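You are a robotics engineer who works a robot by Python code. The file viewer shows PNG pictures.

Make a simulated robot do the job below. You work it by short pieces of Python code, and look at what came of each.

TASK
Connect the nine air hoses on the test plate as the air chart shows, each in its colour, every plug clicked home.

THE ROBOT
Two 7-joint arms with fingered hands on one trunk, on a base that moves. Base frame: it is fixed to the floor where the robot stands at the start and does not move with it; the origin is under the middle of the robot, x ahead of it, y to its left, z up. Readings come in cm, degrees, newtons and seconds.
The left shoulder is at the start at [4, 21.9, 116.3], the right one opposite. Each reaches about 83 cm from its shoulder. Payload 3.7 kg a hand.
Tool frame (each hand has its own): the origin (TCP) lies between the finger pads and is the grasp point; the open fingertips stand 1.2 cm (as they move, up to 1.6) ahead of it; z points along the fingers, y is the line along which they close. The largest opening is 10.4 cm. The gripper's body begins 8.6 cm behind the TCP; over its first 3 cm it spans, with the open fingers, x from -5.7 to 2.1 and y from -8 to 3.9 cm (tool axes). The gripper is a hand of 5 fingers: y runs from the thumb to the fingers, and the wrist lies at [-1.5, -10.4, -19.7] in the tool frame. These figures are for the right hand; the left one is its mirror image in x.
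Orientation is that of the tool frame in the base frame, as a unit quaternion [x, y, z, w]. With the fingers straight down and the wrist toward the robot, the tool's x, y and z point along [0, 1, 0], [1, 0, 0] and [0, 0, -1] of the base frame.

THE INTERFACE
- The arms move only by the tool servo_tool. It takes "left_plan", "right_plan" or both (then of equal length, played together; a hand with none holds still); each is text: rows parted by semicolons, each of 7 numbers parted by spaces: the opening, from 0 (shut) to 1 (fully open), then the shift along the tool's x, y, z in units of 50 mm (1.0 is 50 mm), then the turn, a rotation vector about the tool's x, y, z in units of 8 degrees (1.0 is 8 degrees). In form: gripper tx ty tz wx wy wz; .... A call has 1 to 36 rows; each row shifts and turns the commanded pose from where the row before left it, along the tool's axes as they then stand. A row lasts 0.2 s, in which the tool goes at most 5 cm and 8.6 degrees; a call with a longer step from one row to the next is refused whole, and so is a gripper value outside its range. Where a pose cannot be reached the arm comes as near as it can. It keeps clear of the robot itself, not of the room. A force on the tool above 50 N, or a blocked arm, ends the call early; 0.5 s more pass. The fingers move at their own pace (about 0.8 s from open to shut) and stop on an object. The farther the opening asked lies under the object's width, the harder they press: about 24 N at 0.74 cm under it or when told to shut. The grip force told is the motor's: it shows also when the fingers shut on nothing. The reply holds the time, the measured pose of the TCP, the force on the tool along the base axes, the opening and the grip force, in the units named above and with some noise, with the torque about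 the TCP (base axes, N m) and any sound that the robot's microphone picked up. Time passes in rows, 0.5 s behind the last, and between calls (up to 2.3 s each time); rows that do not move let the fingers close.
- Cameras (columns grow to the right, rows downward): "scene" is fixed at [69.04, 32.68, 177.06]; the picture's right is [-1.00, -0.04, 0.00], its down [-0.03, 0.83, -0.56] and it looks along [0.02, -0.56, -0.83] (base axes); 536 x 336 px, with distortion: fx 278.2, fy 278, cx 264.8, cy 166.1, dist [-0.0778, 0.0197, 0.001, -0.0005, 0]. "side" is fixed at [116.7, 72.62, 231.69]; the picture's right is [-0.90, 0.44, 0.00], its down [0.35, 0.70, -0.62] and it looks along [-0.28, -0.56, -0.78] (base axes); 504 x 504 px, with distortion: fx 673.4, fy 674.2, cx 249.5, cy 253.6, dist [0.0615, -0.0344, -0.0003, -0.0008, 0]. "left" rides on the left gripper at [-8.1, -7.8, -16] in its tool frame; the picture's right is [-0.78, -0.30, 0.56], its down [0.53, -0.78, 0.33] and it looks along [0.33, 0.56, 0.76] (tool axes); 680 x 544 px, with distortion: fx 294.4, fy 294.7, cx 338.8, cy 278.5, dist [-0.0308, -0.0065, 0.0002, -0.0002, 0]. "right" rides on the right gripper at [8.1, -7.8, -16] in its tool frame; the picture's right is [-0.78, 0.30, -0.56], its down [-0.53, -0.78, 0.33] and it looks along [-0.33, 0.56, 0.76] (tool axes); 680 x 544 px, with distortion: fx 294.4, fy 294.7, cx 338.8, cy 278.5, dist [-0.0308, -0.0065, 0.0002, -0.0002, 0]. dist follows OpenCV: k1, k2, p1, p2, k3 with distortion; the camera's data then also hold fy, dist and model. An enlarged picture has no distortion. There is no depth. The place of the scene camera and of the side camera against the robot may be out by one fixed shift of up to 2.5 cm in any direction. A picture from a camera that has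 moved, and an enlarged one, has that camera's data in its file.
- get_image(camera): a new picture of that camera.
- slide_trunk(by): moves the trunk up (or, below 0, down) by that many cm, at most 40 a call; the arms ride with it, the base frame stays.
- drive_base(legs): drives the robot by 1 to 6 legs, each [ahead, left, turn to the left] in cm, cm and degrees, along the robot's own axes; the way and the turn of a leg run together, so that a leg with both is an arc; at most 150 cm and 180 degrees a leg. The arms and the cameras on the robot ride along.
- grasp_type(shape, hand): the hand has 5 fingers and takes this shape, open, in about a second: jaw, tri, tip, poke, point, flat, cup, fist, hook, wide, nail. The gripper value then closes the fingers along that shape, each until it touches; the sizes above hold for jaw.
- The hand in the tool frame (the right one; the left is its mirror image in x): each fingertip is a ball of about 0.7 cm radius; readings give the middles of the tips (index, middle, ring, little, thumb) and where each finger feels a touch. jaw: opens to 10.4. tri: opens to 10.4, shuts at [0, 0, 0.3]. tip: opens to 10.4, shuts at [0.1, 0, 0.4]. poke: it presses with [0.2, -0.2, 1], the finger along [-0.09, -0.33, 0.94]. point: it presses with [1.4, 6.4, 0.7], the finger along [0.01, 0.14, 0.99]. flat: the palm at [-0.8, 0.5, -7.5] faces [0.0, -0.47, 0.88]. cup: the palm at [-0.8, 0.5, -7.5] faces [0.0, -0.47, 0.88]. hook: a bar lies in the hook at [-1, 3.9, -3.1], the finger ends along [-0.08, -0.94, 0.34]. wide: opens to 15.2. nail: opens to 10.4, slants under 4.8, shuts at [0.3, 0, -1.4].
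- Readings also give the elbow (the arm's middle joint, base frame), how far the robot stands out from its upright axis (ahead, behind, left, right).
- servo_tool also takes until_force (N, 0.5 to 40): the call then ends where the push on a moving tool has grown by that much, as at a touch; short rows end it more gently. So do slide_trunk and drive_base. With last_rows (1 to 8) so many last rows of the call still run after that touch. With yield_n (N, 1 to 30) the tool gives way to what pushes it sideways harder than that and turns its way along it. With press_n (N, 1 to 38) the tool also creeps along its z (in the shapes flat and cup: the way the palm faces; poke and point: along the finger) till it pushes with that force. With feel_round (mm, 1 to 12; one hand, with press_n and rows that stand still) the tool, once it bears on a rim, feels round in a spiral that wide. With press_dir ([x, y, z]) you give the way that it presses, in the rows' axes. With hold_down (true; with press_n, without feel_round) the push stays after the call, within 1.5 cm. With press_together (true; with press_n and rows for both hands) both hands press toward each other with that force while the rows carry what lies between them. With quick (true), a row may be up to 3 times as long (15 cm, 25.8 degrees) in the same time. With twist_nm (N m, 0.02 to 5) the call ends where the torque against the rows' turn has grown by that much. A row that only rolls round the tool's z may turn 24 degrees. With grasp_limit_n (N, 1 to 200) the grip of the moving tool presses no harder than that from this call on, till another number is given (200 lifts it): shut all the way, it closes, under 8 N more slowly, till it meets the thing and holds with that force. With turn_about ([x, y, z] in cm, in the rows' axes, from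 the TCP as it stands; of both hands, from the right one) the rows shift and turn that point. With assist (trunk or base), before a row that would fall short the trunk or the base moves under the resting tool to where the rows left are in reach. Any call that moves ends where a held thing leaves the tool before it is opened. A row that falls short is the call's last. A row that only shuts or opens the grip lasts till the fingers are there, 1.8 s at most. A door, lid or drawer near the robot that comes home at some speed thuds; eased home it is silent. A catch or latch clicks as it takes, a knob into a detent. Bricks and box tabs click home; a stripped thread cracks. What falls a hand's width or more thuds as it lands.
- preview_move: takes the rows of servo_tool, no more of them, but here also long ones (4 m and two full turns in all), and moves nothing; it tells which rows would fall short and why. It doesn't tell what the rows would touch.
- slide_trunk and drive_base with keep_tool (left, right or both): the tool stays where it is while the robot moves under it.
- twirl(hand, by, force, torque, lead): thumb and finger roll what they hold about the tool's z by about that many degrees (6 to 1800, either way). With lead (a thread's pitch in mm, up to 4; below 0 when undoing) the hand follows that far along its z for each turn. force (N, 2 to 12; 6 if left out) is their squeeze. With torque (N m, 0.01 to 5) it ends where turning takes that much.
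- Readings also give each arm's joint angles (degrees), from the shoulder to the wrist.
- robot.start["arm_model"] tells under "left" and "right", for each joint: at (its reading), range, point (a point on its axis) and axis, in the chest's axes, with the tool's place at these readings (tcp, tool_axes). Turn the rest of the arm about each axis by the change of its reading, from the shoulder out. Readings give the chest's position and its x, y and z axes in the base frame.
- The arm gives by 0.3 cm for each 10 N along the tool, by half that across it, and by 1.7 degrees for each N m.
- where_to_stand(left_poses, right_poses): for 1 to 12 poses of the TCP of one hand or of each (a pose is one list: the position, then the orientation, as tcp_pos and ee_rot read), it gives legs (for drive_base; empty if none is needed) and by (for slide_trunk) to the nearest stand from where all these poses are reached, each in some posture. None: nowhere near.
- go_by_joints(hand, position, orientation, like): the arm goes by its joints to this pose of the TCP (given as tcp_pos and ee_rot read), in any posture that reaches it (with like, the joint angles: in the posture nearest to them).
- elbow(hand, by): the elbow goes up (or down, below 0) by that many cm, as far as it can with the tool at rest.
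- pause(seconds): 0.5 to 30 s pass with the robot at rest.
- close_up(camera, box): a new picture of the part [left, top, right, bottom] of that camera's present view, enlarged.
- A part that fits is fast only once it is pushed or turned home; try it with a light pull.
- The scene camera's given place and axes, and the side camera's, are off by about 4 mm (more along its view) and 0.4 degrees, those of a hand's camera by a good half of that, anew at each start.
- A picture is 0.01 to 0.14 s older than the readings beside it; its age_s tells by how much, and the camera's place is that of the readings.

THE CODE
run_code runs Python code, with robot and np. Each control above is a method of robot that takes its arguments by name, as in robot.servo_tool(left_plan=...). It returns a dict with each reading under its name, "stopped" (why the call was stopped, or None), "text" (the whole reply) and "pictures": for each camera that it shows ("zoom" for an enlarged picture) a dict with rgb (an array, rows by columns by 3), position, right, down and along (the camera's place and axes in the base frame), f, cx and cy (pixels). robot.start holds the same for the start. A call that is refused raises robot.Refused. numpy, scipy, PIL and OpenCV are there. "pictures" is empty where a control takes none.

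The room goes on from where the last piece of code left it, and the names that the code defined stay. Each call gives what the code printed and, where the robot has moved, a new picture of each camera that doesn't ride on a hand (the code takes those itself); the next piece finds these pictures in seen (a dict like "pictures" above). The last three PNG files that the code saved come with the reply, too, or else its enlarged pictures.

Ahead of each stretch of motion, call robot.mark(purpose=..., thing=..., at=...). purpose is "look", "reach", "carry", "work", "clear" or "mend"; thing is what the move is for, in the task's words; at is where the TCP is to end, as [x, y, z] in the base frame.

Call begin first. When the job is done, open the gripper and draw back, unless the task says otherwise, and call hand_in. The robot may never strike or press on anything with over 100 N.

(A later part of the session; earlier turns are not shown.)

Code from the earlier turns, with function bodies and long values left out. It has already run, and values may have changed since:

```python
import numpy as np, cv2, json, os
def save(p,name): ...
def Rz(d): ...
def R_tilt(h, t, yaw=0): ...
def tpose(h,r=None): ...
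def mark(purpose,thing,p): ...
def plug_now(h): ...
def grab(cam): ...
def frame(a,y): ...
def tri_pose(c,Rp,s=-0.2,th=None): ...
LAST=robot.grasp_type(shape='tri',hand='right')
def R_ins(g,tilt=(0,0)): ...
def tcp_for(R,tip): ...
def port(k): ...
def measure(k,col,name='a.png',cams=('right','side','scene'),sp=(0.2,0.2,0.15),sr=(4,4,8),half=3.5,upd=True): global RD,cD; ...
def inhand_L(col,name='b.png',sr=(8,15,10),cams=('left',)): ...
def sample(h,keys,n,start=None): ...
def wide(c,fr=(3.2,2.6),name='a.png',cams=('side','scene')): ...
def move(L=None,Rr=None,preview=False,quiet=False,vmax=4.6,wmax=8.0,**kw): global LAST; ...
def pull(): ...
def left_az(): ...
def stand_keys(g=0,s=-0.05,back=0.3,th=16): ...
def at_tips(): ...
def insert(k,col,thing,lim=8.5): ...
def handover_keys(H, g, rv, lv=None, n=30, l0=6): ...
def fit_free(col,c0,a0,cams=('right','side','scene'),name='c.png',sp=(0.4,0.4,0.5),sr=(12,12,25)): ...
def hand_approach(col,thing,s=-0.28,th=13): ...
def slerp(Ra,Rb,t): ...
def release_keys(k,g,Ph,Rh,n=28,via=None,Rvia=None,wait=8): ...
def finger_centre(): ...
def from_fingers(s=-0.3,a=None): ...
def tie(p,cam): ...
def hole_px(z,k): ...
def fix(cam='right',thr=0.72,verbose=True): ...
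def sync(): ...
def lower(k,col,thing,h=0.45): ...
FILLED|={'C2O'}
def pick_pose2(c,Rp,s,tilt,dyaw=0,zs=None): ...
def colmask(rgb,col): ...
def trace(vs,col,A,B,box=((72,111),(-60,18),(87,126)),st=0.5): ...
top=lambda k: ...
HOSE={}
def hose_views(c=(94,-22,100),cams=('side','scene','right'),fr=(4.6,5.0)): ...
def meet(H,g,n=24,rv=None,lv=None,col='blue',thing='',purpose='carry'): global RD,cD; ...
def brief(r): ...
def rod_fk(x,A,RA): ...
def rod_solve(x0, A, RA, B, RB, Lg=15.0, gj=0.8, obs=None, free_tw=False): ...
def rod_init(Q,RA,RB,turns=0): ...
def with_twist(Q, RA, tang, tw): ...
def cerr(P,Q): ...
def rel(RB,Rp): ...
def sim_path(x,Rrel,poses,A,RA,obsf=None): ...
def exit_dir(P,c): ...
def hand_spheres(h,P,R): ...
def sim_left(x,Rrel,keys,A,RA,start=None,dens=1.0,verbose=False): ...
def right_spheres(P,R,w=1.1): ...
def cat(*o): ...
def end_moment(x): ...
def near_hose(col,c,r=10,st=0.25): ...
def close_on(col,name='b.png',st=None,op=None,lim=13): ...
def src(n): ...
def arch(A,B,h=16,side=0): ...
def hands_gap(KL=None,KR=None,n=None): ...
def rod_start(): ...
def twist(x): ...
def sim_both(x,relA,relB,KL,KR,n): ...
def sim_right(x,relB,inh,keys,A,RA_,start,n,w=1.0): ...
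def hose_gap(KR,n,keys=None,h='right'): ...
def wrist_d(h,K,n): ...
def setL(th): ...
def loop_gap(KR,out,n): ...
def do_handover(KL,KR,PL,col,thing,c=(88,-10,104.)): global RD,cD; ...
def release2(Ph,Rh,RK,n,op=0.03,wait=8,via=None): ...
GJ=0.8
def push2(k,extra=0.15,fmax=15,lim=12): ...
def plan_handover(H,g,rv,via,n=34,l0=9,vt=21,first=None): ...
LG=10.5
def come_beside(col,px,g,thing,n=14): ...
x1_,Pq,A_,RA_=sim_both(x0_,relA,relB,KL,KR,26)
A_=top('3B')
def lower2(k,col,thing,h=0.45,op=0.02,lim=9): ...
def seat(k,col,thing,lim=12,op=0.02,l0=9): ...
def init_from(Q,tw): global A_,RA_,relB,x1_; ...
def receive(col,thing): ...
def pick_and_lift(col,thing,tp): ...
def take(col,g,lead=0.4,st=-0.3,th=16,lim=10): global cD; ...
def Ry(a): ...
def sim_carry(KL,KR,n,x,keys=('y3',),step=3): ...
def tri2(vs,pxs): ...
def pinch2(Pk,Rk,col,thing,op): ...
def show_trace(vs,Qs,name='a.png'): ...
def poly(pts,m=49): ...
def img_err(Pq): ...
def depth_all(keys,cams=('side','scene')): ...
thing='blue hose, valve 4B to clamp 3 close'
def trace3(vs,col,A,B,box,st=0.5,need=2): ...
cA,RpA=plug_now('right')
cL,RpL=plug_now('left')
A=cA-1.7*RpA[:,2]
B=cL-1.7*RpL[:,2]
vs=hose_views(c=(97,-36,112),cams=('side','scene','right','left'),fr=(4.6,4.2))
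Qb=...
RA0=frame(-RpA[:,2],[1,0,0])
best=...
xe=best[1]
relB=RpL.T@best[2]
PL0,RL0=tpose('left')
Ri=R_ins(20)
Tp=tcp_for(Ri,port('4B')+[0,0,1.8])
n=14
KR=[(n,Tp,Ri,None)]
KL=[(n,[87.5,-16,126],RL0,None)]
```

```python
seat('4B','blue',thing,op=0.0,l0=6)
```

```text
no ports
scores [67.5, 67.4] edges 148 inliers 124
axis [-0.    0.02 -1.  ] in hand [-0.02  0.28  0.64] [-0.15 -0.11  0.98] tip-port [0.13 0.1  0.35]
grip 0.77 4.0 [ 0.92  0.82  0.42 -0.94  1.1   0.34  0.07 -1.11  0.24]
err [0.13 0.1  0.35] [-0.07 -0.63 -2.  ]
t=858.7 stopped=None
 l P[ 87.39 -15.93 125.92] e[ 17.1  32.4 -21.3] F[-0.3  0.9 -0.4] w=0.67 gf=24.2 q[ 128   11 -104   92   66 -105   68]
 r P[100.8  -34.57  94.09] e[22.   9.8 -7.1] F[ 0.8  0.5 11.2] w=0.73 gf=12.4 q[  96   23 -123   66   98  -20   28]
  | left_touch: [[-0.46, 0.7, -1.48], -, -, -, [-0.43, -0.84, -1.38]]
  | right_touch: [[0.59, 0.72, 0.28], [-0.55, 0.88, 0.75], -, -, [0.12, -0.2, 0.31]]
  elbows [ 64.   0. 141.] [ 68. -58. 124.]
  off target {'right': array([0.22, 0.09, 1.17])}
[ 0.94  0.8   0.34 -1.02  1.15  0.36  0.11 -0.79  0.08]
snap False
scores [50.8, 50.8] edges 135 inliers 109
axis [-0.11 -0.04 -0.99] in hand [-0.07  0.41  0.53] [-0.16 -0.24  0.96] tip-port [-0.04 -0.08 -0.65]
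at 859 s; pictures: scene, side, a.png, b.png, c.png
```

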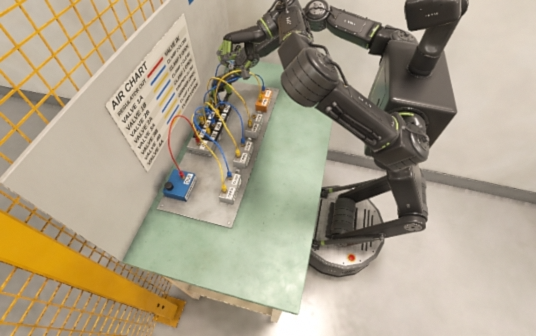

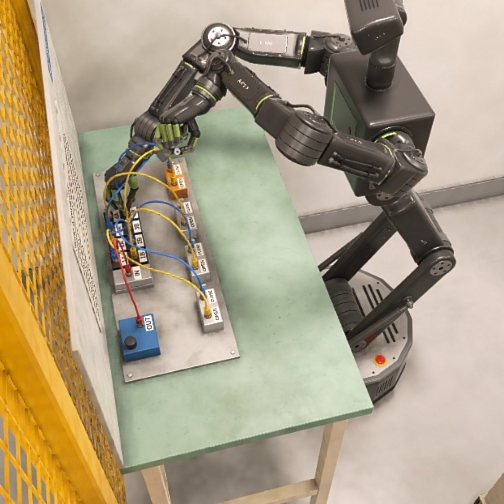

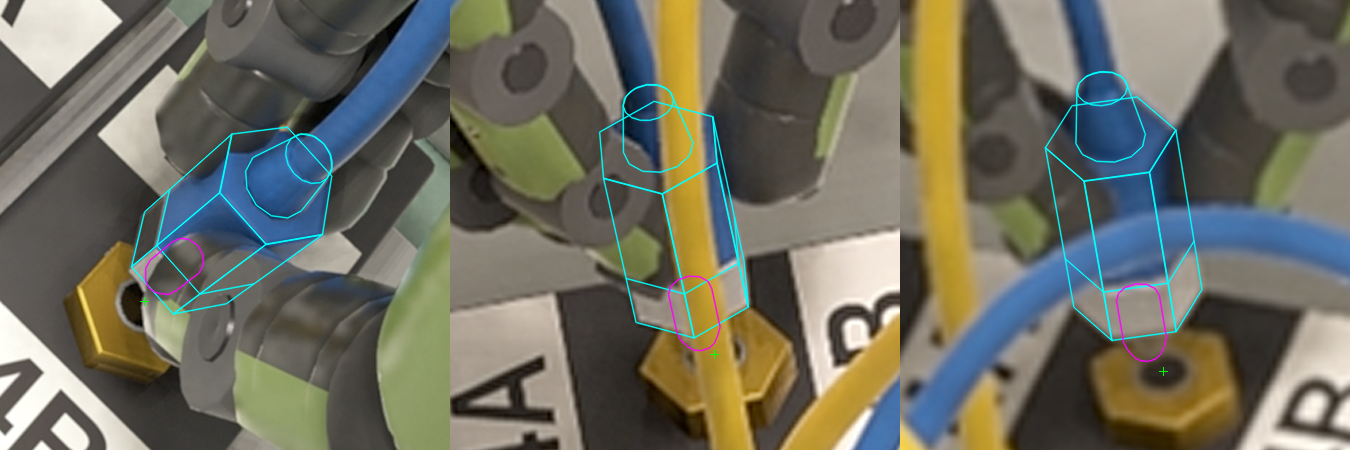

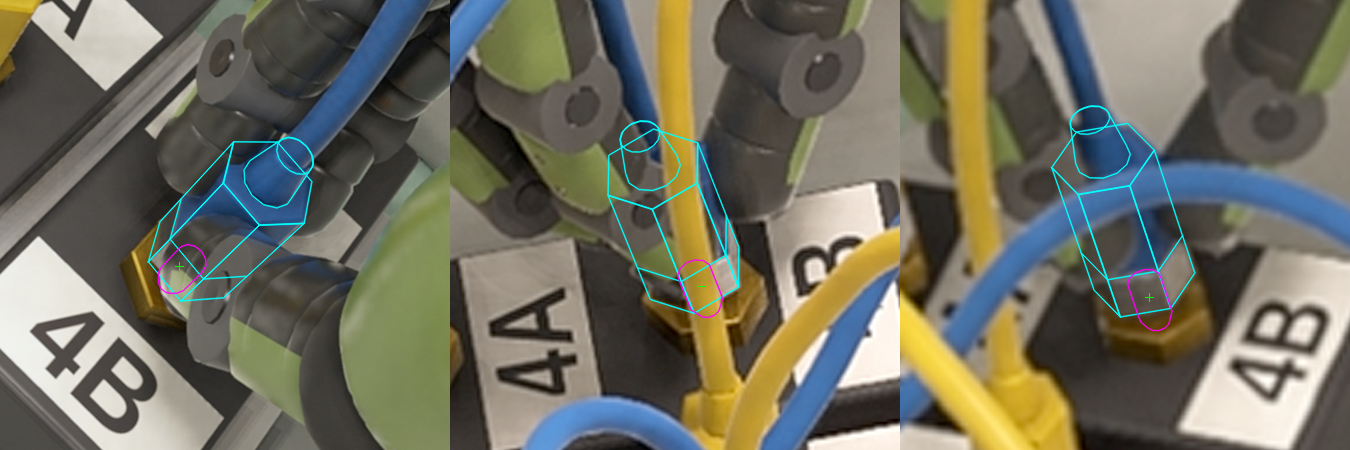

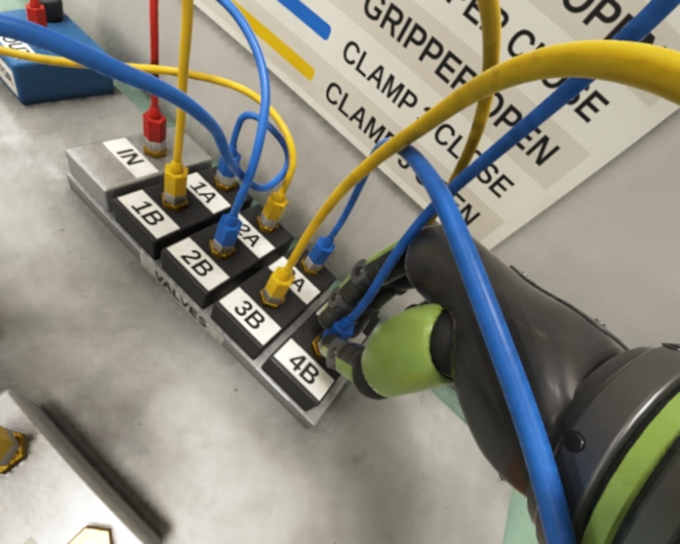

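```python
P,R=tpose('right'); mark('work',thing,P+[-0.25,-0.08,-0.4])
r=move(Rr=[(3,P+[-0.28,-0.08,-0.05],R,0.0),(8,P+[-0.36,-0.1,-0.65],R,0.0)],until_force=8,grasp_limit_n=12); ok='snap' in r['text']; print('snap',ok,np.array(LAST['right_fingertips'])[[0,1,4]].ravel())
if ok: pull(); FILLED.add('4B')
measure('4B','blue',name='b.png',upd=False,sp=(0.2,0.2,0.4)); save(grab('right'),'c.png')
```

```text
t=860.7 stopped=None
 l P[ 87.39 -15.82 125.98] e[ 17.1  32.5 -21.4] F[ 0.1 -0.3  1.2] w=0.67 gf=24.2 q[ 128   11 -104   92   66 -105   67]
 r P[100.51 -34.67  93.53] e[22.   9.9 -7.6] F[ 1.5 -1.3 15.2] w=0.72 gf=12.0 q[  96   23 -124   67   96  -19   29]
  | left_touch: [[-0.36, 0.62, -1.45], -, -, -, [-0.33, -0.82, -1.34]]
  | right_touch: [[0.58, 0.72, 0.31], [-0.64, 1.01, 0.92], -, -, [0.11, -0.19, 0.21]]
  | heard: snap
  elbows [ 64.   0. 141.] [ 68. -58. 124.]
  off target {'right': array([ 0.07, -0.  ,  0.09])}
snap True [ 0.94  0.8   0.34 -1.06  1.19  0.49  0.04 -0.79  0.06]
pull [ 4.05  0.83 -2.4 ] moved [-0.09 -0.02  0.2 ] w 0.7 []
scores [45.2, 45.1] edges 125 inliers 94
axis [-0.01 -0.   -1.  ] in hand [-0.06  0.57  0.51] [-0.17 -0.12  0.98] tip-port [-0.02 -0.05 -0.99]
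at 862 s; pictures: scene, side, b.png, c.png
```

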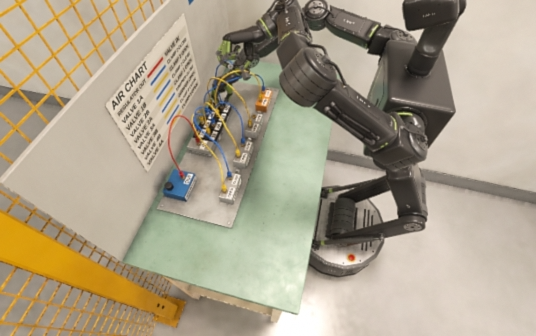

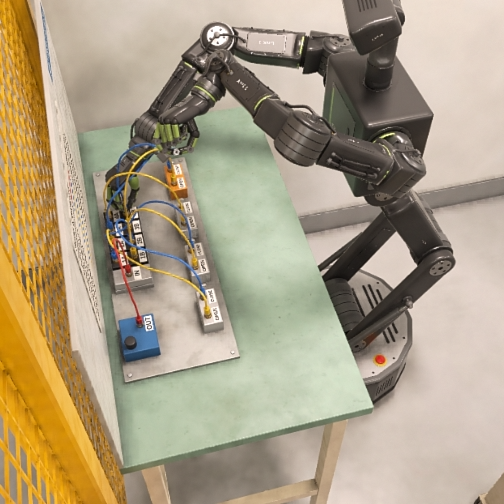

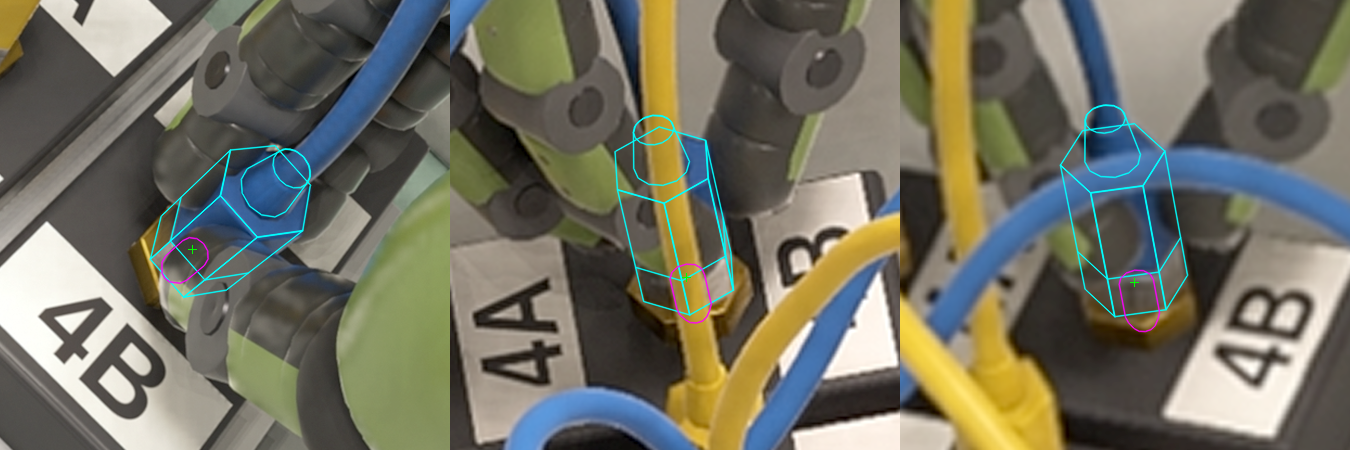

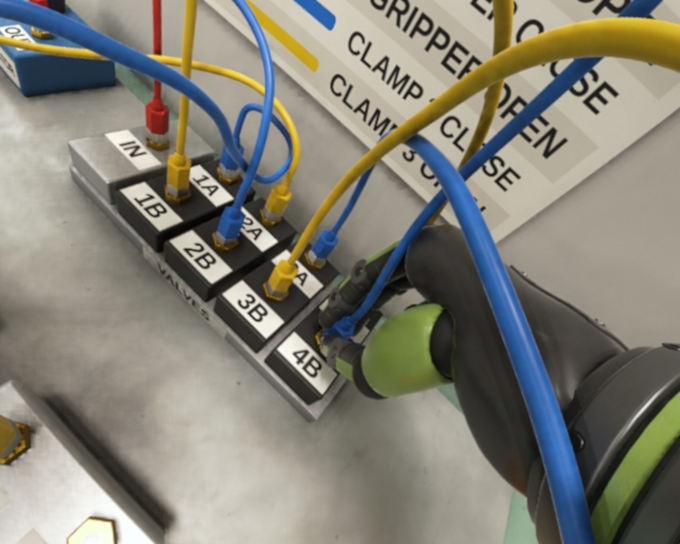

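```python
inhand_L('blue',name=None,sr=(8,25,10))
cL,RpL=plug_now('left'); B=cL-1.7*RpL[:,2]; A=top('4B')
Q=poly([A,[101.5,-34.3,100],[102.3,-33.7,106],[100.5,-32,113],[96,-28.5,119],[91.5,-24,122.5],B]); init_from(Q,0)
_,Pq=rod_solve(x1_,A_,RA_,Q[-1],plug_now('left')[1]@relB,LG,GJ,obs=tuple(a[:-3] for a in right_spheres(*tpose('right'),0.5))); print(Pq[::2].round().astype(int).tolist())
H=np.array([79.5,-34,107.]); g=-55
Rp=frame([0,0,-1.],Rz(g+3)@[1,0,0]); T,RR=tri_pose(H,Rp,s=-0.3); P,R=tpose('right')
rv=[(11,[102,-44,99.5],R,None),(17,[96.5,-52.5,106],slerp(R,RR,0.1),None),(23,[84.5,-53,111],slerp(R,RR,0.45),None),(29,H+[-5,-11.5,4.5],slerp(R,RR,0.87),None)]
KL,KR,PL,x2,out=plan_handover(H,g,rv,[83,-21,119],n=36,l0=9,vt=23,first=(6,P+[0.5,-2.3,2.0],R,None))
yh=R[:,1].copy(); yh[2]=0; yh/=np.linalg.norm(yh)
KR[0]=(2,P+yh*0.25+[0,0,-0.2],R,0.23); KR[1]=(3,P+yh*0.25+[0,0,-0.2],R,0.23)
def plug_gap(C,rad,k):
    body=(np.linalg.norm(C[:-3,None]-(port(k)+np.outer(np.linspace(0.5,2.2,5),[0,0,1]))[None],axis=2)-rad[:-3,None]-0.92).min()
    return body
for i,(p,r_,g_) in enumerate(sample('right',KR,36)[:26]):
    C,rad=right_spheres(p,r_,max(g_*10.4,1)); tips=p+np.array([[0.88,g_*5.2+0.55,0.35],[-0.88,g_*5.2+0.55,0.35],[0,-g_*5.2-0.6,0.3]])@r_.T
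    C=np.vstack([tips,C]); rad=np.r_[0.7,0.7,0.7,rad]
    print(i,p.round(1),'4A %.1f 4B %.1f'%(plug_gap(C,rad,'4A'),plug_gap(C,rad,'4B')),{k:round(float((np.linalg.norm(C[:-3,None]-HOSE[k][None],axis=2)-rad[:-3,None]-0.3).min()),1) for k in('y3','b3','y4')})
print(move(L=KL,Rr=KR,preview=True))
```

```text
scores [39.2, 38.6] edges 71 inliers 65
left in hand [-1.    0.08 -1.19] theta 91.4 swivel 1.6 axis [-0.23  0.79  0.57]
fit 5.4 tw 10
[[101, -34, 95], [99, -35, 101], [95, -36, 105], [91, -35, 109], [88, -32, 113], [88, -27, 117], [88, -23, 121], [88, -19, 125]]
jump 4.2 twist 105 [[101, -34, 95], [101, -36, 101], [99, -38, 106], [96, -40, 111], [92, -40, 115], [86, -38, 116], [81, -35, 114], [79, -34, 109]] [(-40, 0.6, 4.6), (-37, 2.3, 7.1), (-34, 4.9, 8.7), (-32, 7.8, 9.3)]
loop [-0.1, 0.4, 1.4, 3.5, 6.4, 8.9, 11.4, 13.3, 13.5, 13.9, 14.9, 15.8, 14.9, 13.7, 11.4, 8.2, 5.3, 4.4]
wrists 28.0 28.0 hands 5.6 {'y1': (np.float64(13.2), 2), 'b1': (np.float64(7.8), 2), 'r': (np.float64(18.6), 2), 'y2': (np.float64(8.5), 2), 'b2': (np.float64(7.9), 2), 'y3': (np.float64(-0.5), 2), 'b3': (np.float64(-2.6), 5), 'y4': (np.float64(0.3), 5)} {'y1': (np.float64(12.9), 27), 'b1': (np.float64(9.2), 30), 'r': (np.float64(23.6), 0), 'y2': (np.float64(21.6), 29), 'b2': (np.float64(18.9), 28), 'y3': (np.float64(10.5), 34), 'b3': (np.float64(16.5), 34), 'y4': (np.float64(6.6), 33)}
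0 [100.4 -34.7  93.7] 4A 1.7 4B -0.7 {'y3': -0.4, 'b3': -2.3, 'y4': 1.0}
1 [100.5 -34.6  93.6] 4A 1.5 4B -0.5 {'y3': -0.4, 'b3': -2.2, 'y4': 0.8}
2 [100.7 -34.6  93.5] 4A 0.8 4B 0.0 {'y3': -0.5, 'b3': -2.0, 'y4': 0.1}
3 [100.7 -34.6  93.5] 4A 0.8 4B 0.0 {'y3': -0.5, 'b3': -2.0, 'y4': 0.1}
4 [100.7 -35.   93.9] 4A 1.1 4B -0.3 {'y3': 0.0, 'b3': -2.5, 'y4': 0.3}
5 [100.8 -35.9  94.8] 4A 1.8 4B -0.1 {'y3': 1.1, 'b3': -2.5, 'y4': 0.3}
6 [100.9 -37.   95.7] 4A 2.6 4B 0.9 {'y3': 2.1, 'b3': -1.5, 'y4': 0.9}
7 [101.1 -38.1  96.5] 4A 3.2 4B 2.1 {'y3': 3.3, 'b3': -0.3, 'y4': 2.0}
8 [101.4 -39.5  97.2] 4A 4.2 4B 3.6 {'y3': 4.8, 'b3': 0.4, 'y4': 3.3}
9 [101.7 -41.   97.9] 4A 5.5 4B 5.2 {'y3': 6.4, 'b3': 1.0, 'y4': 4.7}
10 [101.9 -42.5  98.7] 4A 7.0 4B 6.9 {'y3': 7.8, 'b3': 1.7, 'y4': 6.2}
11 [102.  -44.   99.5] 4A 8.6 4B 8.6 {'y3': 9.1, 'b3': 2.5, 'y4': 7.8}
12 [101.8 -45.6 100.5] 4A 10.4 4B 10.3 {'y3': 9.8, 'b3': 3.5, 'y4': 9.5}
13 [101.1 -47.4 101.6] 4A 12.6 4B 12.3 {'y3': 10.6, 'b3': 4.4, 'y4': 11.6}
14 [100.2 -49.2 102.7] 4A 14.9 4B 14.4 {'y3': 11.5, 'b3': 5.4, 'y4': 13.7}
15 [ 99.  -50.8 103.9] 4A 17.2 4B 16.4 {'y3': 12.4, 'b3': 6.0, 'y4': 15.6}
16 [ 97.8 -52.  105. ] 4A 19.1 4B 18.1 {'y3': 12.8, 'b3': 6.3, 'y4': 17.1}
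17 [ 96.5 -52.5 106. ] 4A 20.5 4B 19.3 {'y3': 12.6, 'b3': 6.3, 'y4': 18.1}
18 [ 95.  -52.6 107. ] 4A 21.8 4B 20.3 {'y3': 12.0, 'b3': 6.3, 'y4': 18.9}
19 [ 93.1 -52.8 108.1] 4A 23.3 4B 21.6 {'y3': 11.5, 'b3': 6.3, 'y4': 19.9}
20 [ 90.9 -52.9 109.1] 4A 25.0 4B 23.0 {'y3': 11.1, 'b3': 6.8, 'y4': 21.2}
21 [ 88.7 -52.9 110. ] 4A 26.8 4B 24.5 {'y3': 11.0, 'b3': 7.6, 'y4': 22.7}
22 [ 86.5 -53.  110.7] 4A 28.5 4B 26.0 {'y3': 11.2, 'b3': 8.6, 'y4': 23.6}
23 [ 84.5 -53.  111. ] 4A 29.9 4B 27.2 {'y3': 11.6, 'b3': 9.5, 'y4': 24.5}
24 [ 82.5 -52.6 111.1] 4A 31.1 4B 28.2 {'y3': 11.8, 'b3': 10.3, 'y4': 24.9}
25 [ 80.3 -51.6 111.3] 4A 32.2 4B 29.1 {'y3': 11.9, 'b3': 11.1, 'y4': 24.9}
36 rows: every row is in reach
True
at 862 s; pictures: scene, side, 3763_zoom.png
```

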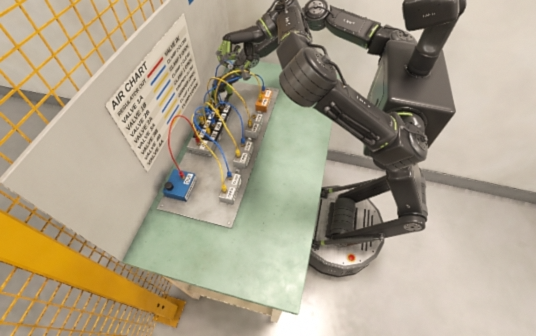

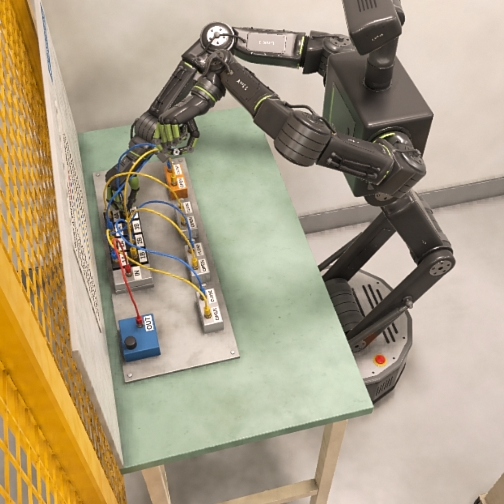

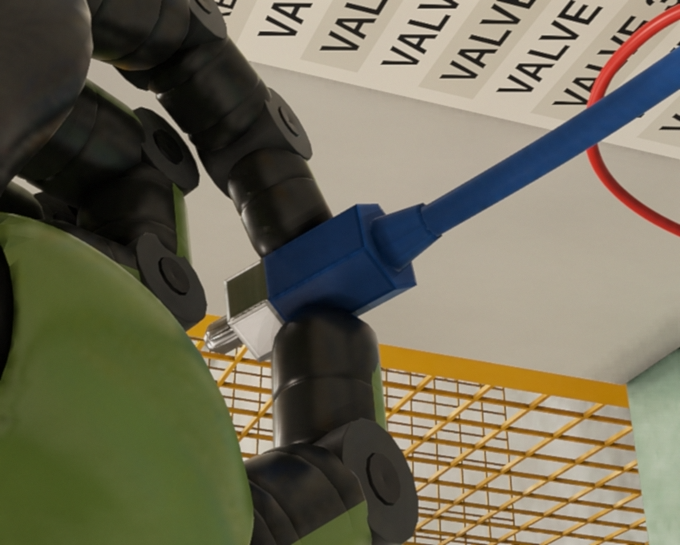

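```python
g=-62; Rp=frame([0,0,-1.],Rz(g+3)@[1,0,0]); T,RR=tri_pose(H,Rp,s=-0.3)
rv=[(8,P+[1.3,-3.6,3.0],R,None),(12,[102,-44.5,99.5],R,None),(17,[96.5,-52.5,106],slerp(R,RR,0.1),None),(23,[84.5,-53,111],slerp(R,RR,0.45),None),(29,H+[-5,-11.5,4.5],slerp(R,RR,0.85),None)]
KL,KR,PL,x2,out=plan_handover(H,g,rv,[83,-21,119],n=36,l0=9,vt=23,first=(5,P+yh*0.3+[0.3,-0.75,0.9],R,None))
KR[0]=(2,P+yh*0.25+[0,0,-0.2],R,0.25); KR[1]=(3,P+yh*0.25+[0,0,-0.2],R,0.25)
for i,(p,r_,g_) in enumerate(sample('right',KR,36)[:13]):
    C,rad=right_spheres(p,r_,max(g_*10.4,1)); tips=p+np.array([[0.88,g_*5.2+0.55,0.35],[-0.88,g_*5.2+0.55,0.35],[0,-g_*5.2-0.6,0.3]])@r_.T
    C=np.vstack([tips,C]); rad=np.r_[0.7,0.7,0.7,rad]
    print(i,p.round(1),'4A %.1f 4B %.1f'%(plug_gap(C,rad,'4A'),plug_gap(C,rad,'4B')),{k:round(float((np.linalg.norm(C[:-3,None]-HOSE[k][None],axis=2)-rad[:-3,None]-0.3).min()),1) for k in('y3','b3','y4')})
print(move(L=KL,Rr=KR,preview=True))
```

```text
jump 4.2 twist 111 [[101, -34, 95], [101, -36, 101], [99, -38, 106], [96, -40, 111], [91, -40, 115], [86, -38, 116], [81, -35, 114], [79, -34, 109]] [(-42, 0.6, 4.6), (-39, 2.3, 7.1), (-36, 4.9, 8.6), (-33, 7.8, 9.2)]
loop [-0.1, 0.3, 1.2, 2.9, 5.3, 8.0, 10.9, 13.3, 13.6, 14.0, 15.0, 15.7, 14.8, 13.6, 11.4, 8.0, 5.3, 4.4]
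wrists 28.0 29.0 hands 5.6 {'y1': (np.float64(13.2), 2), 'b1': (np.float64(7.8), 2), 'r': (np.float64(18.6), 2), 'y2': (np.float64(8.5), 2), 'b2': (np.float64(7.9), 2), 'y3': (np.float64(-0.5), 2), 'b3': (np.float64(-2.6), 5), 'y4': (np.float64(-0.1), 5)} {'y1': (np.float64(12.2), 29), 'b1': (np.float64(8.4), 31), 'r': (np.float64(23.3), 26), 'y2': (np.float64(20.9), 29), 'b2': (np.float64(18.2), 28), 'y3': (np.float64(10.2), 34), 'b3': (np.float64(16.2), 34), 'y4': (np.float64(6.2), 33)}
0 [100.4 -34.7  93.7] 4A 1.7 4B -0.7 {'y3': -0.4, 'b3': -2.3, 'y4': 1.0}
1 [100.5 -34.6  93.6] 4A 1.4 4B -0.5 {'y3': -0.4, 'b3': -2.2, 'y4': 0.7}
2 [100.7 -34.6  93.5] 4A 0.7 4B 0.1 {'y3': -0.5, 'b3': -2.0, 'y4': 0.0}
3 [100.7 -34.6  93.5] 4A 0.7 4B 0.1 {'y3': -0.5, 'b3': -2.0, 'y4': 0.0}
4 [100.8 -34.8  93.9] 4A 0.9 4B 0.0 {'y3': -0.1, 'b3': -2.4, 'y4': 0.0}
5 [101.  -35.3  94.6] 4A 1.2 4B 0.1 {'y3': 0.7, 'b3': -2.6, 'y4': -0.2}
6 [101.2 -36.1  95.3] 4A 1.6 4B 0.6 {'y3': 1.6, 'b3': -2.0, 'y4': -0.1}
7 [101.5 -37.1  96. ] 4A 2.2 4B 1.6 {'y3': 2.6, 'b3': -0.9, 'y4': 0.8}
8 [101.7 -38.3  96.7] 4A 3.0 4B 2.7 {'y3': 3.9, 'b3': 0.2, 'y4': 1.9}
9 [101.8 -39.6  97.4] 4A 4.1 4B 4.0 {'y3': 5.2, 'b3': 0.8, 'y4': 3.3}
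10 [101.9 -41.2  98. ] 4A 5.6 4B 5.5 {'y3': 6.7, 'b3': 1.3, 'y4': 4.8}
11 [102.  -42.9  98.7] 4A 7.2 4B 7.2 {'y3': 8.1, 'b3': 1.9, 'y4': 6.5}
12 [102.  -44.5  99.5] 4A 8.9 4B 9.0 {'y3': 9.4, 'b3': 2.9, 'y4': 8.2}
36 rows: every row is in reach
True
at 862 s; pictures: scene, side
```

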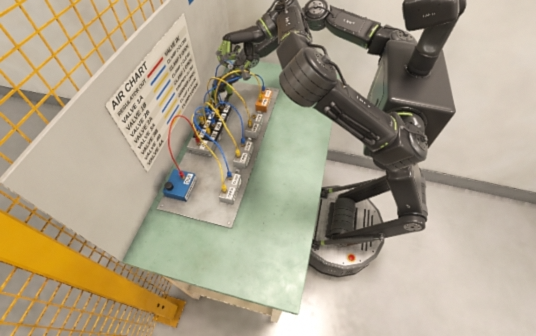

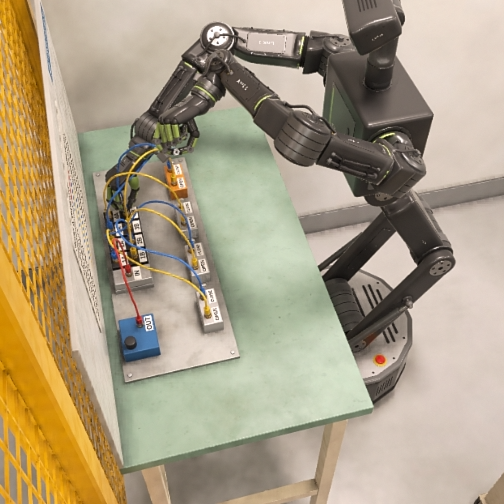

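```python
do_handover(KL,KR,PL,'blue',thing,c=(90,-33,104.))
```

```text
36 rows: every row is in reach
t=870.1 stopped=None
 l P[ 79.98 -35.48 106.16] e[165.1 -87.9 137.2] F[ 0.2  0.  -1.1] w=0.70 gf=23.5 q[ 46  21 -83 118 -37 -67 172]
 r P[ 74.36 -36.53 111.36] e[-58.7  10.8   0.1] F[ 0.5 -0.1 -0.3] w=2.71 gf=0.0 q[ 130   22 -112  124   93  -95  154]
  | left_touch: [[-0.35, 0.56, -1.43], -, -, -, [-0.29, -0.79, -1.41]]
  elbows [ 61.   6. 101.] [ 61. -58. 141.]
  off target {'left': array([ 0.  , -0.35,  0.13]), 'right': array([-0.18,  0.  ,  0.21])}
no ports
scores [46.9, 46.9] edges 85 inliers 82
left in hand [-1.04  0.14 -1.19] theta 92.9 swivel -3.1 axis [-0.08 -0.02 -1.  ]
scores [165.8, 165.7] edges 344 inliers 297
plug [ 79.31 -34.15 107.21] [-0.08 -0.03 -1.  ] in hand [4.59 0.54 5.1 ] [-0.27 -0.02  0.96] tips in plug frame [array([ 0.03, -5.06, -3.55]), array([ 0.66, -6.62, -3.06]), array([ 4.25, -4.61, -3.34])]
at 870 s; pictures: scene, side, a.png, b.png, c.png
```

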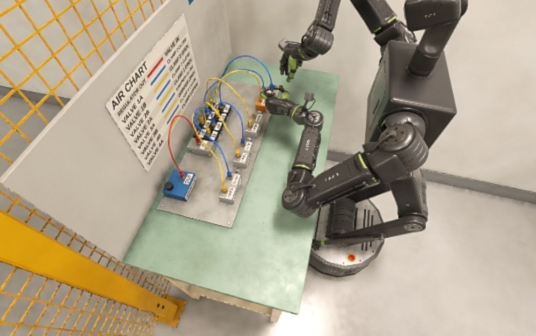

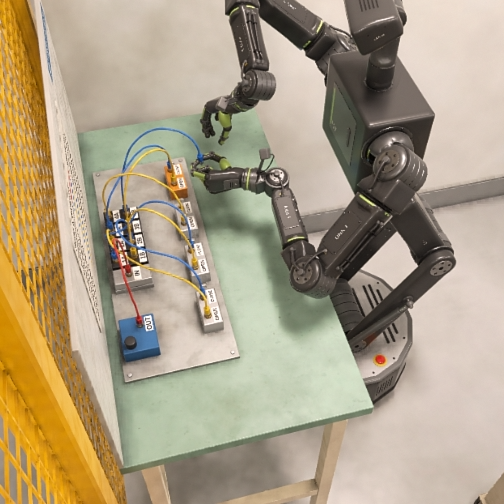

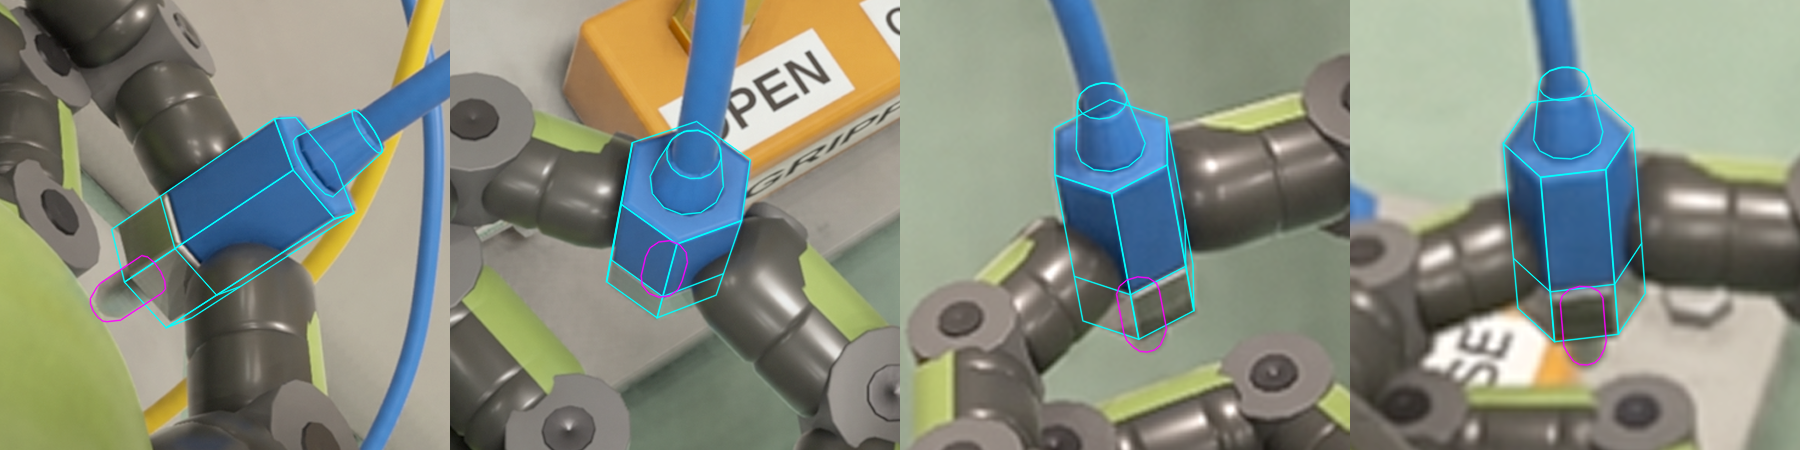

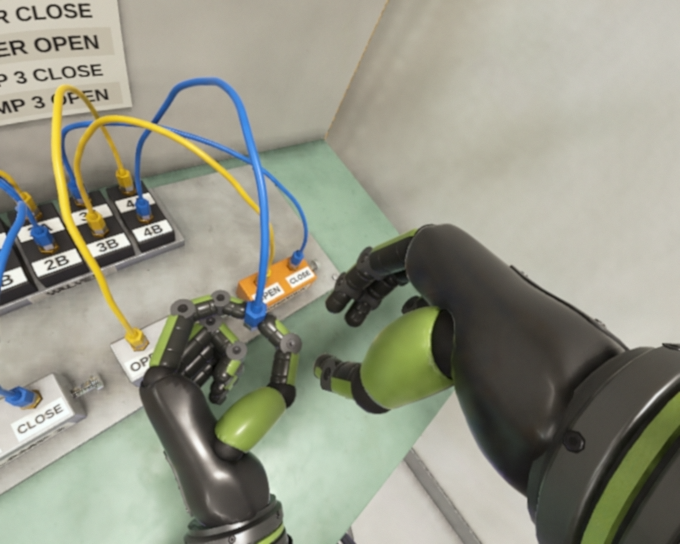

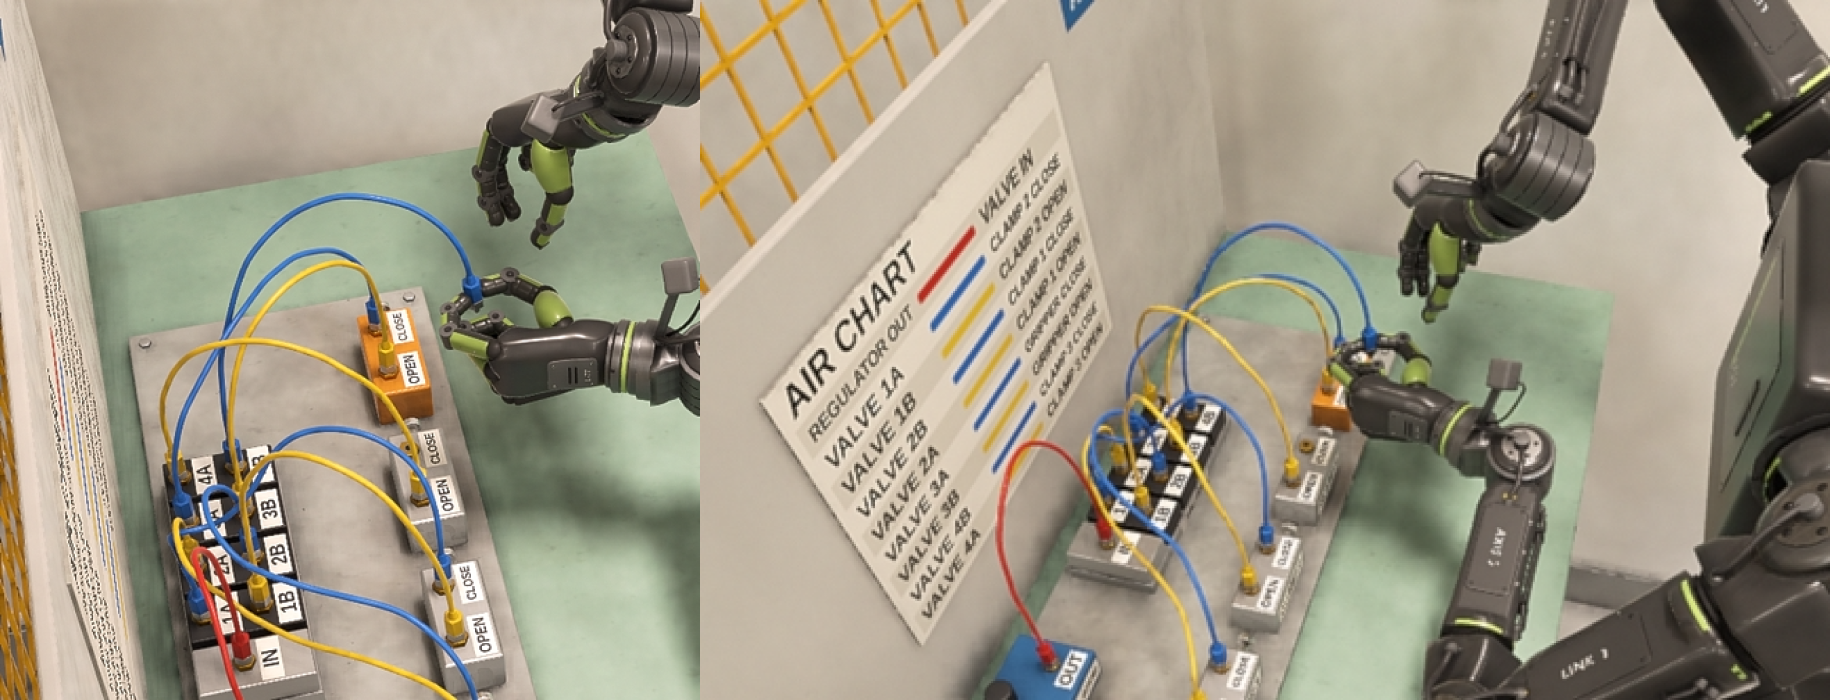

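```python
print(receive('blue',thing))
```

```text
g -63.313048680654504 gap [0.14 1.04 0.82 0.03 0.51 0.62]
scores [51.1, 50.9] edges 148 inliers 132
plug [ 79.24 -34.2  107.11] [ 0.03  0.03 -1.  ] in hand [-0.25 -0.02  0.7 ] [-0.11 -0.    0.99] tips in plug frame [array([-2.04,  0.29, -0.4 ]), array([-1.42, -1.38, -0.29]), array([ 1.7 ,  0.9 , -0.41])]
at tips [-0.21 -0.02] s -0.34 axis [-0.11 -0.    0.99]
at tips [-0.21 -0.02] s -0.34 axis [-0.11 -0.    0.99]
t=875.5 stopped=None
 l P[ 79.98 -35.46 106.12] e[165.9 -88.  137.9] F[-0.7  0.4 -1. ] w=0.72 gf=24.0 q[ 46  21 -83 118 -37 -67 172]
 r P[ 79.03 -34.02 107.86] e[-63.8   8.5   0.7] F[ 0.4 -0.4  0.4] w=0.67 gf=8.6 q[ 124   15 -116  110   91  -94  153]
  | left_touch: [[-0.39, 0.66, -1.53], -, -, -, [-0.4, -0.86, -1.35]]
  | right_touch: [[0.6, 0.63, 0.38], [-0.65, 0.74, 0.6], -, -, [0.09, -0.61, 0.28]]
  elbows [ 60.   6. 101.] [ 64. -53. 138.]
  off target {'right': array([-0.13,  0.09,  0.09])}
scores [37.3, 36.3] edges 108 inliers 99
plug [ 79.24 -34.14 107.16] [ 0.05  0.07 -1.  ] in hand [-0.06  0.15  0.72] [-0.07 -0.03  1.  ] tips in plug frame [array([-0.98,  0.53, -0.38]), array([-0.51, -1.01, -0.32]), array([ 1.22,  0.57, -0.36])]
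at tips [-0.03  0.16] s -0.36 axis [-0.07 -0.03  1.  ]
[ 0.85  0.84  0.43 -0.75  1.04  0.38  0.   -1.18  0.31]
True
at 876 s; pictures: scene, side, a.png, b.png, c.png
```

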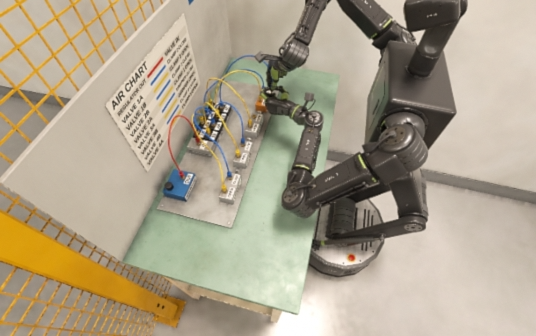

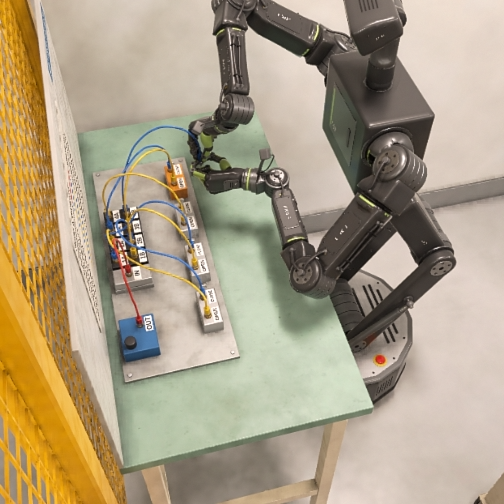

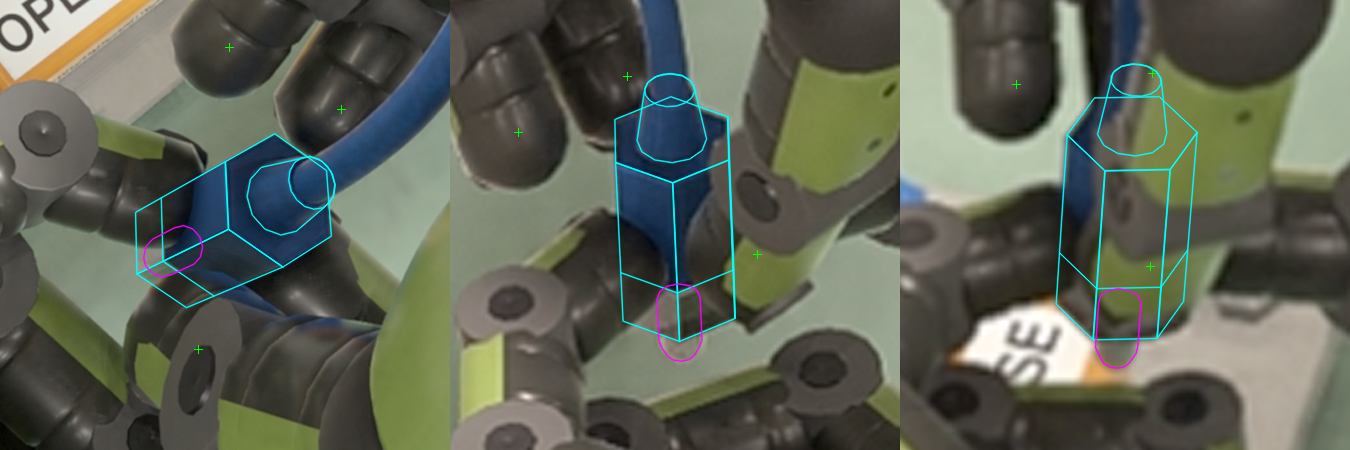

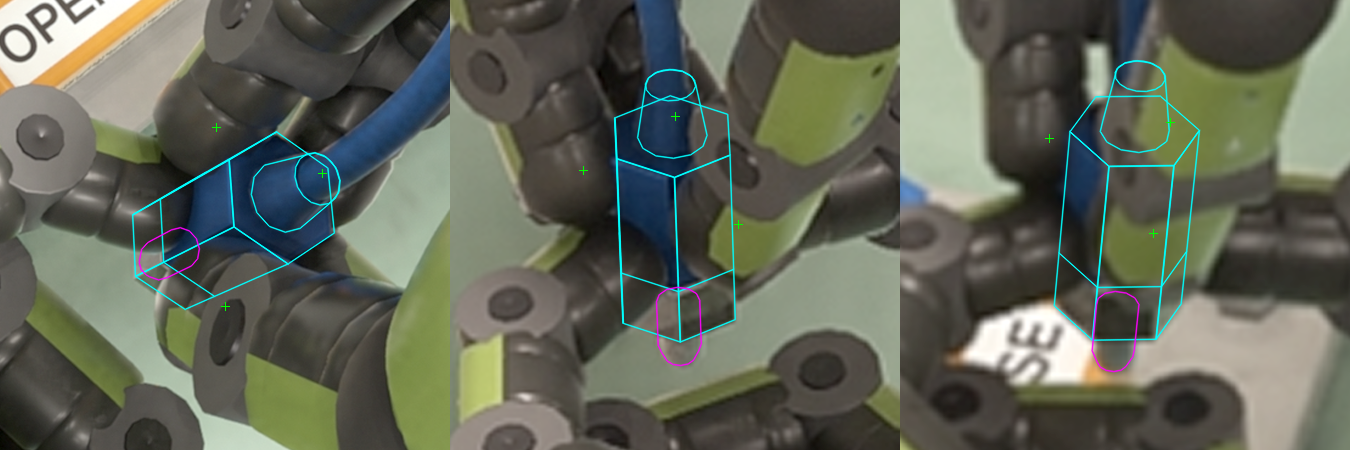

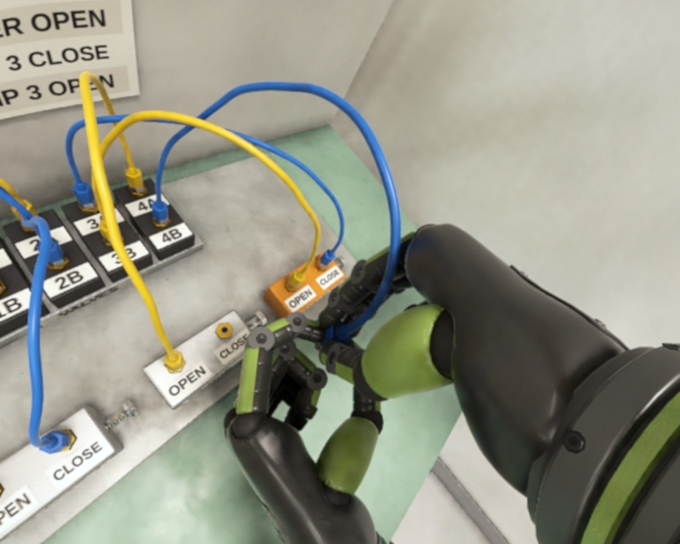

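```python
P,R=tpose('right'); Ri=R_ins(-56); Tp=tcp_for(Ri,port('C3C')+[0,0,1.8]); n=28
RK=[(18,(P+Tp)/2+[1.0,0,0.5],slerp(R,Ri,0.6),None),(n,Tp,Ri,None)]
KL,KR=release2(np.array([73,3,107.]),R_tilt('left',0,0),RK,n,op=0.04,wait=9,via=[77,-12,109])
print(hands_gap(KL,KR).min(),hose_gap(KL,n,h='left'),hose_gap(KR,n),wrist_d('left',KL,n))
if move(L=KL,Rr=KR,preview=True):
    mark('carry',thing,Tp); move(L=KL,Rr=KR,grasp_limit_n=10); fix(thr=0.6); measure('C3C','blue'); save(grab('right'),'b.png'); wide((92,-33,102),fr=(5.6,4.6),name='c.png')
```

```text
3.4 {'y1': (np.float64(10.5), 16), 'b1': (np.float64(9.1), 8), 'r': (np.float64(22.8), 19), 'y2': (np.float64(14.0), 24), 'b2': (np.float64(13.6), 21), 'y3': (np.float64(9.9), 0), 'b3': (np.float64(16.0), 0), 'y4': (np.float64(6.4), 5)} {'y1': (np.float64(14.3), 28), 'b1': (np.float64(7.4), 28), 'r': (np.float64(23.7), 28), 'y2': (np.float64(19.5), 28), 'b2': (np.float64(15.4), 28), 'y3': (np.float64(4.0), 21), 'b3': (np.float64(9.3), 25), 'y4': (np.float64(3.1), 28)} [33. 33. 33. 33. 33. 33. 32. 31. 29. 28. 26. 24. 23. 23. 22. 22. 23. 23. 24. 25. 26. 27. 27. 27. 27. 27. 27. 27. 27.]
28 rows: every row is in reach
t=882.9 stopped=None
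 l P[ 73.04   3.21 106.77] e[-0.  -0.5  0.2] F[ 0.1 -0.2  0.8] w=2.65 gf=0.0 q[ 78  81 -66 138  68 -79  58]
 r P[ 85.98 -32.46  96.84] e[-55.8   4.3  -1.9] F[ 0.9 -0.  -0.2] w=0.45 gf=0.3 q[ 104    9 -119   92   74  -90  141]
  | right_touch: [[0.5, 0.78, 0.35], [-0.53, 0.66, 0.4], -, -, [0.13, -0.62, 0.34]]
  elbows [ 45.  28. 121.] [ 69. -50. 129.]
  off target {'left': array([ 0.04,  0.21, -0.23]), 'right': array([-0.12, -0.07,  0.04])}
fix right [ 0.01  0.1  -0.05] raw-cam [ 0.   -0.03 -0.06] {'C3C': (0.8, 0.02)}
scores [34.5, 34.1] edges 123 inliers 101
axis [-0.04 -0.   -1.  ] in hand [-0.11  0.16  0.9 ] [-0.11 -0.05  0.99] tip-port [-0.24 -0.01  1.61]
at 883 s; pictures: scene, side, a.png, b.png, c.png
```

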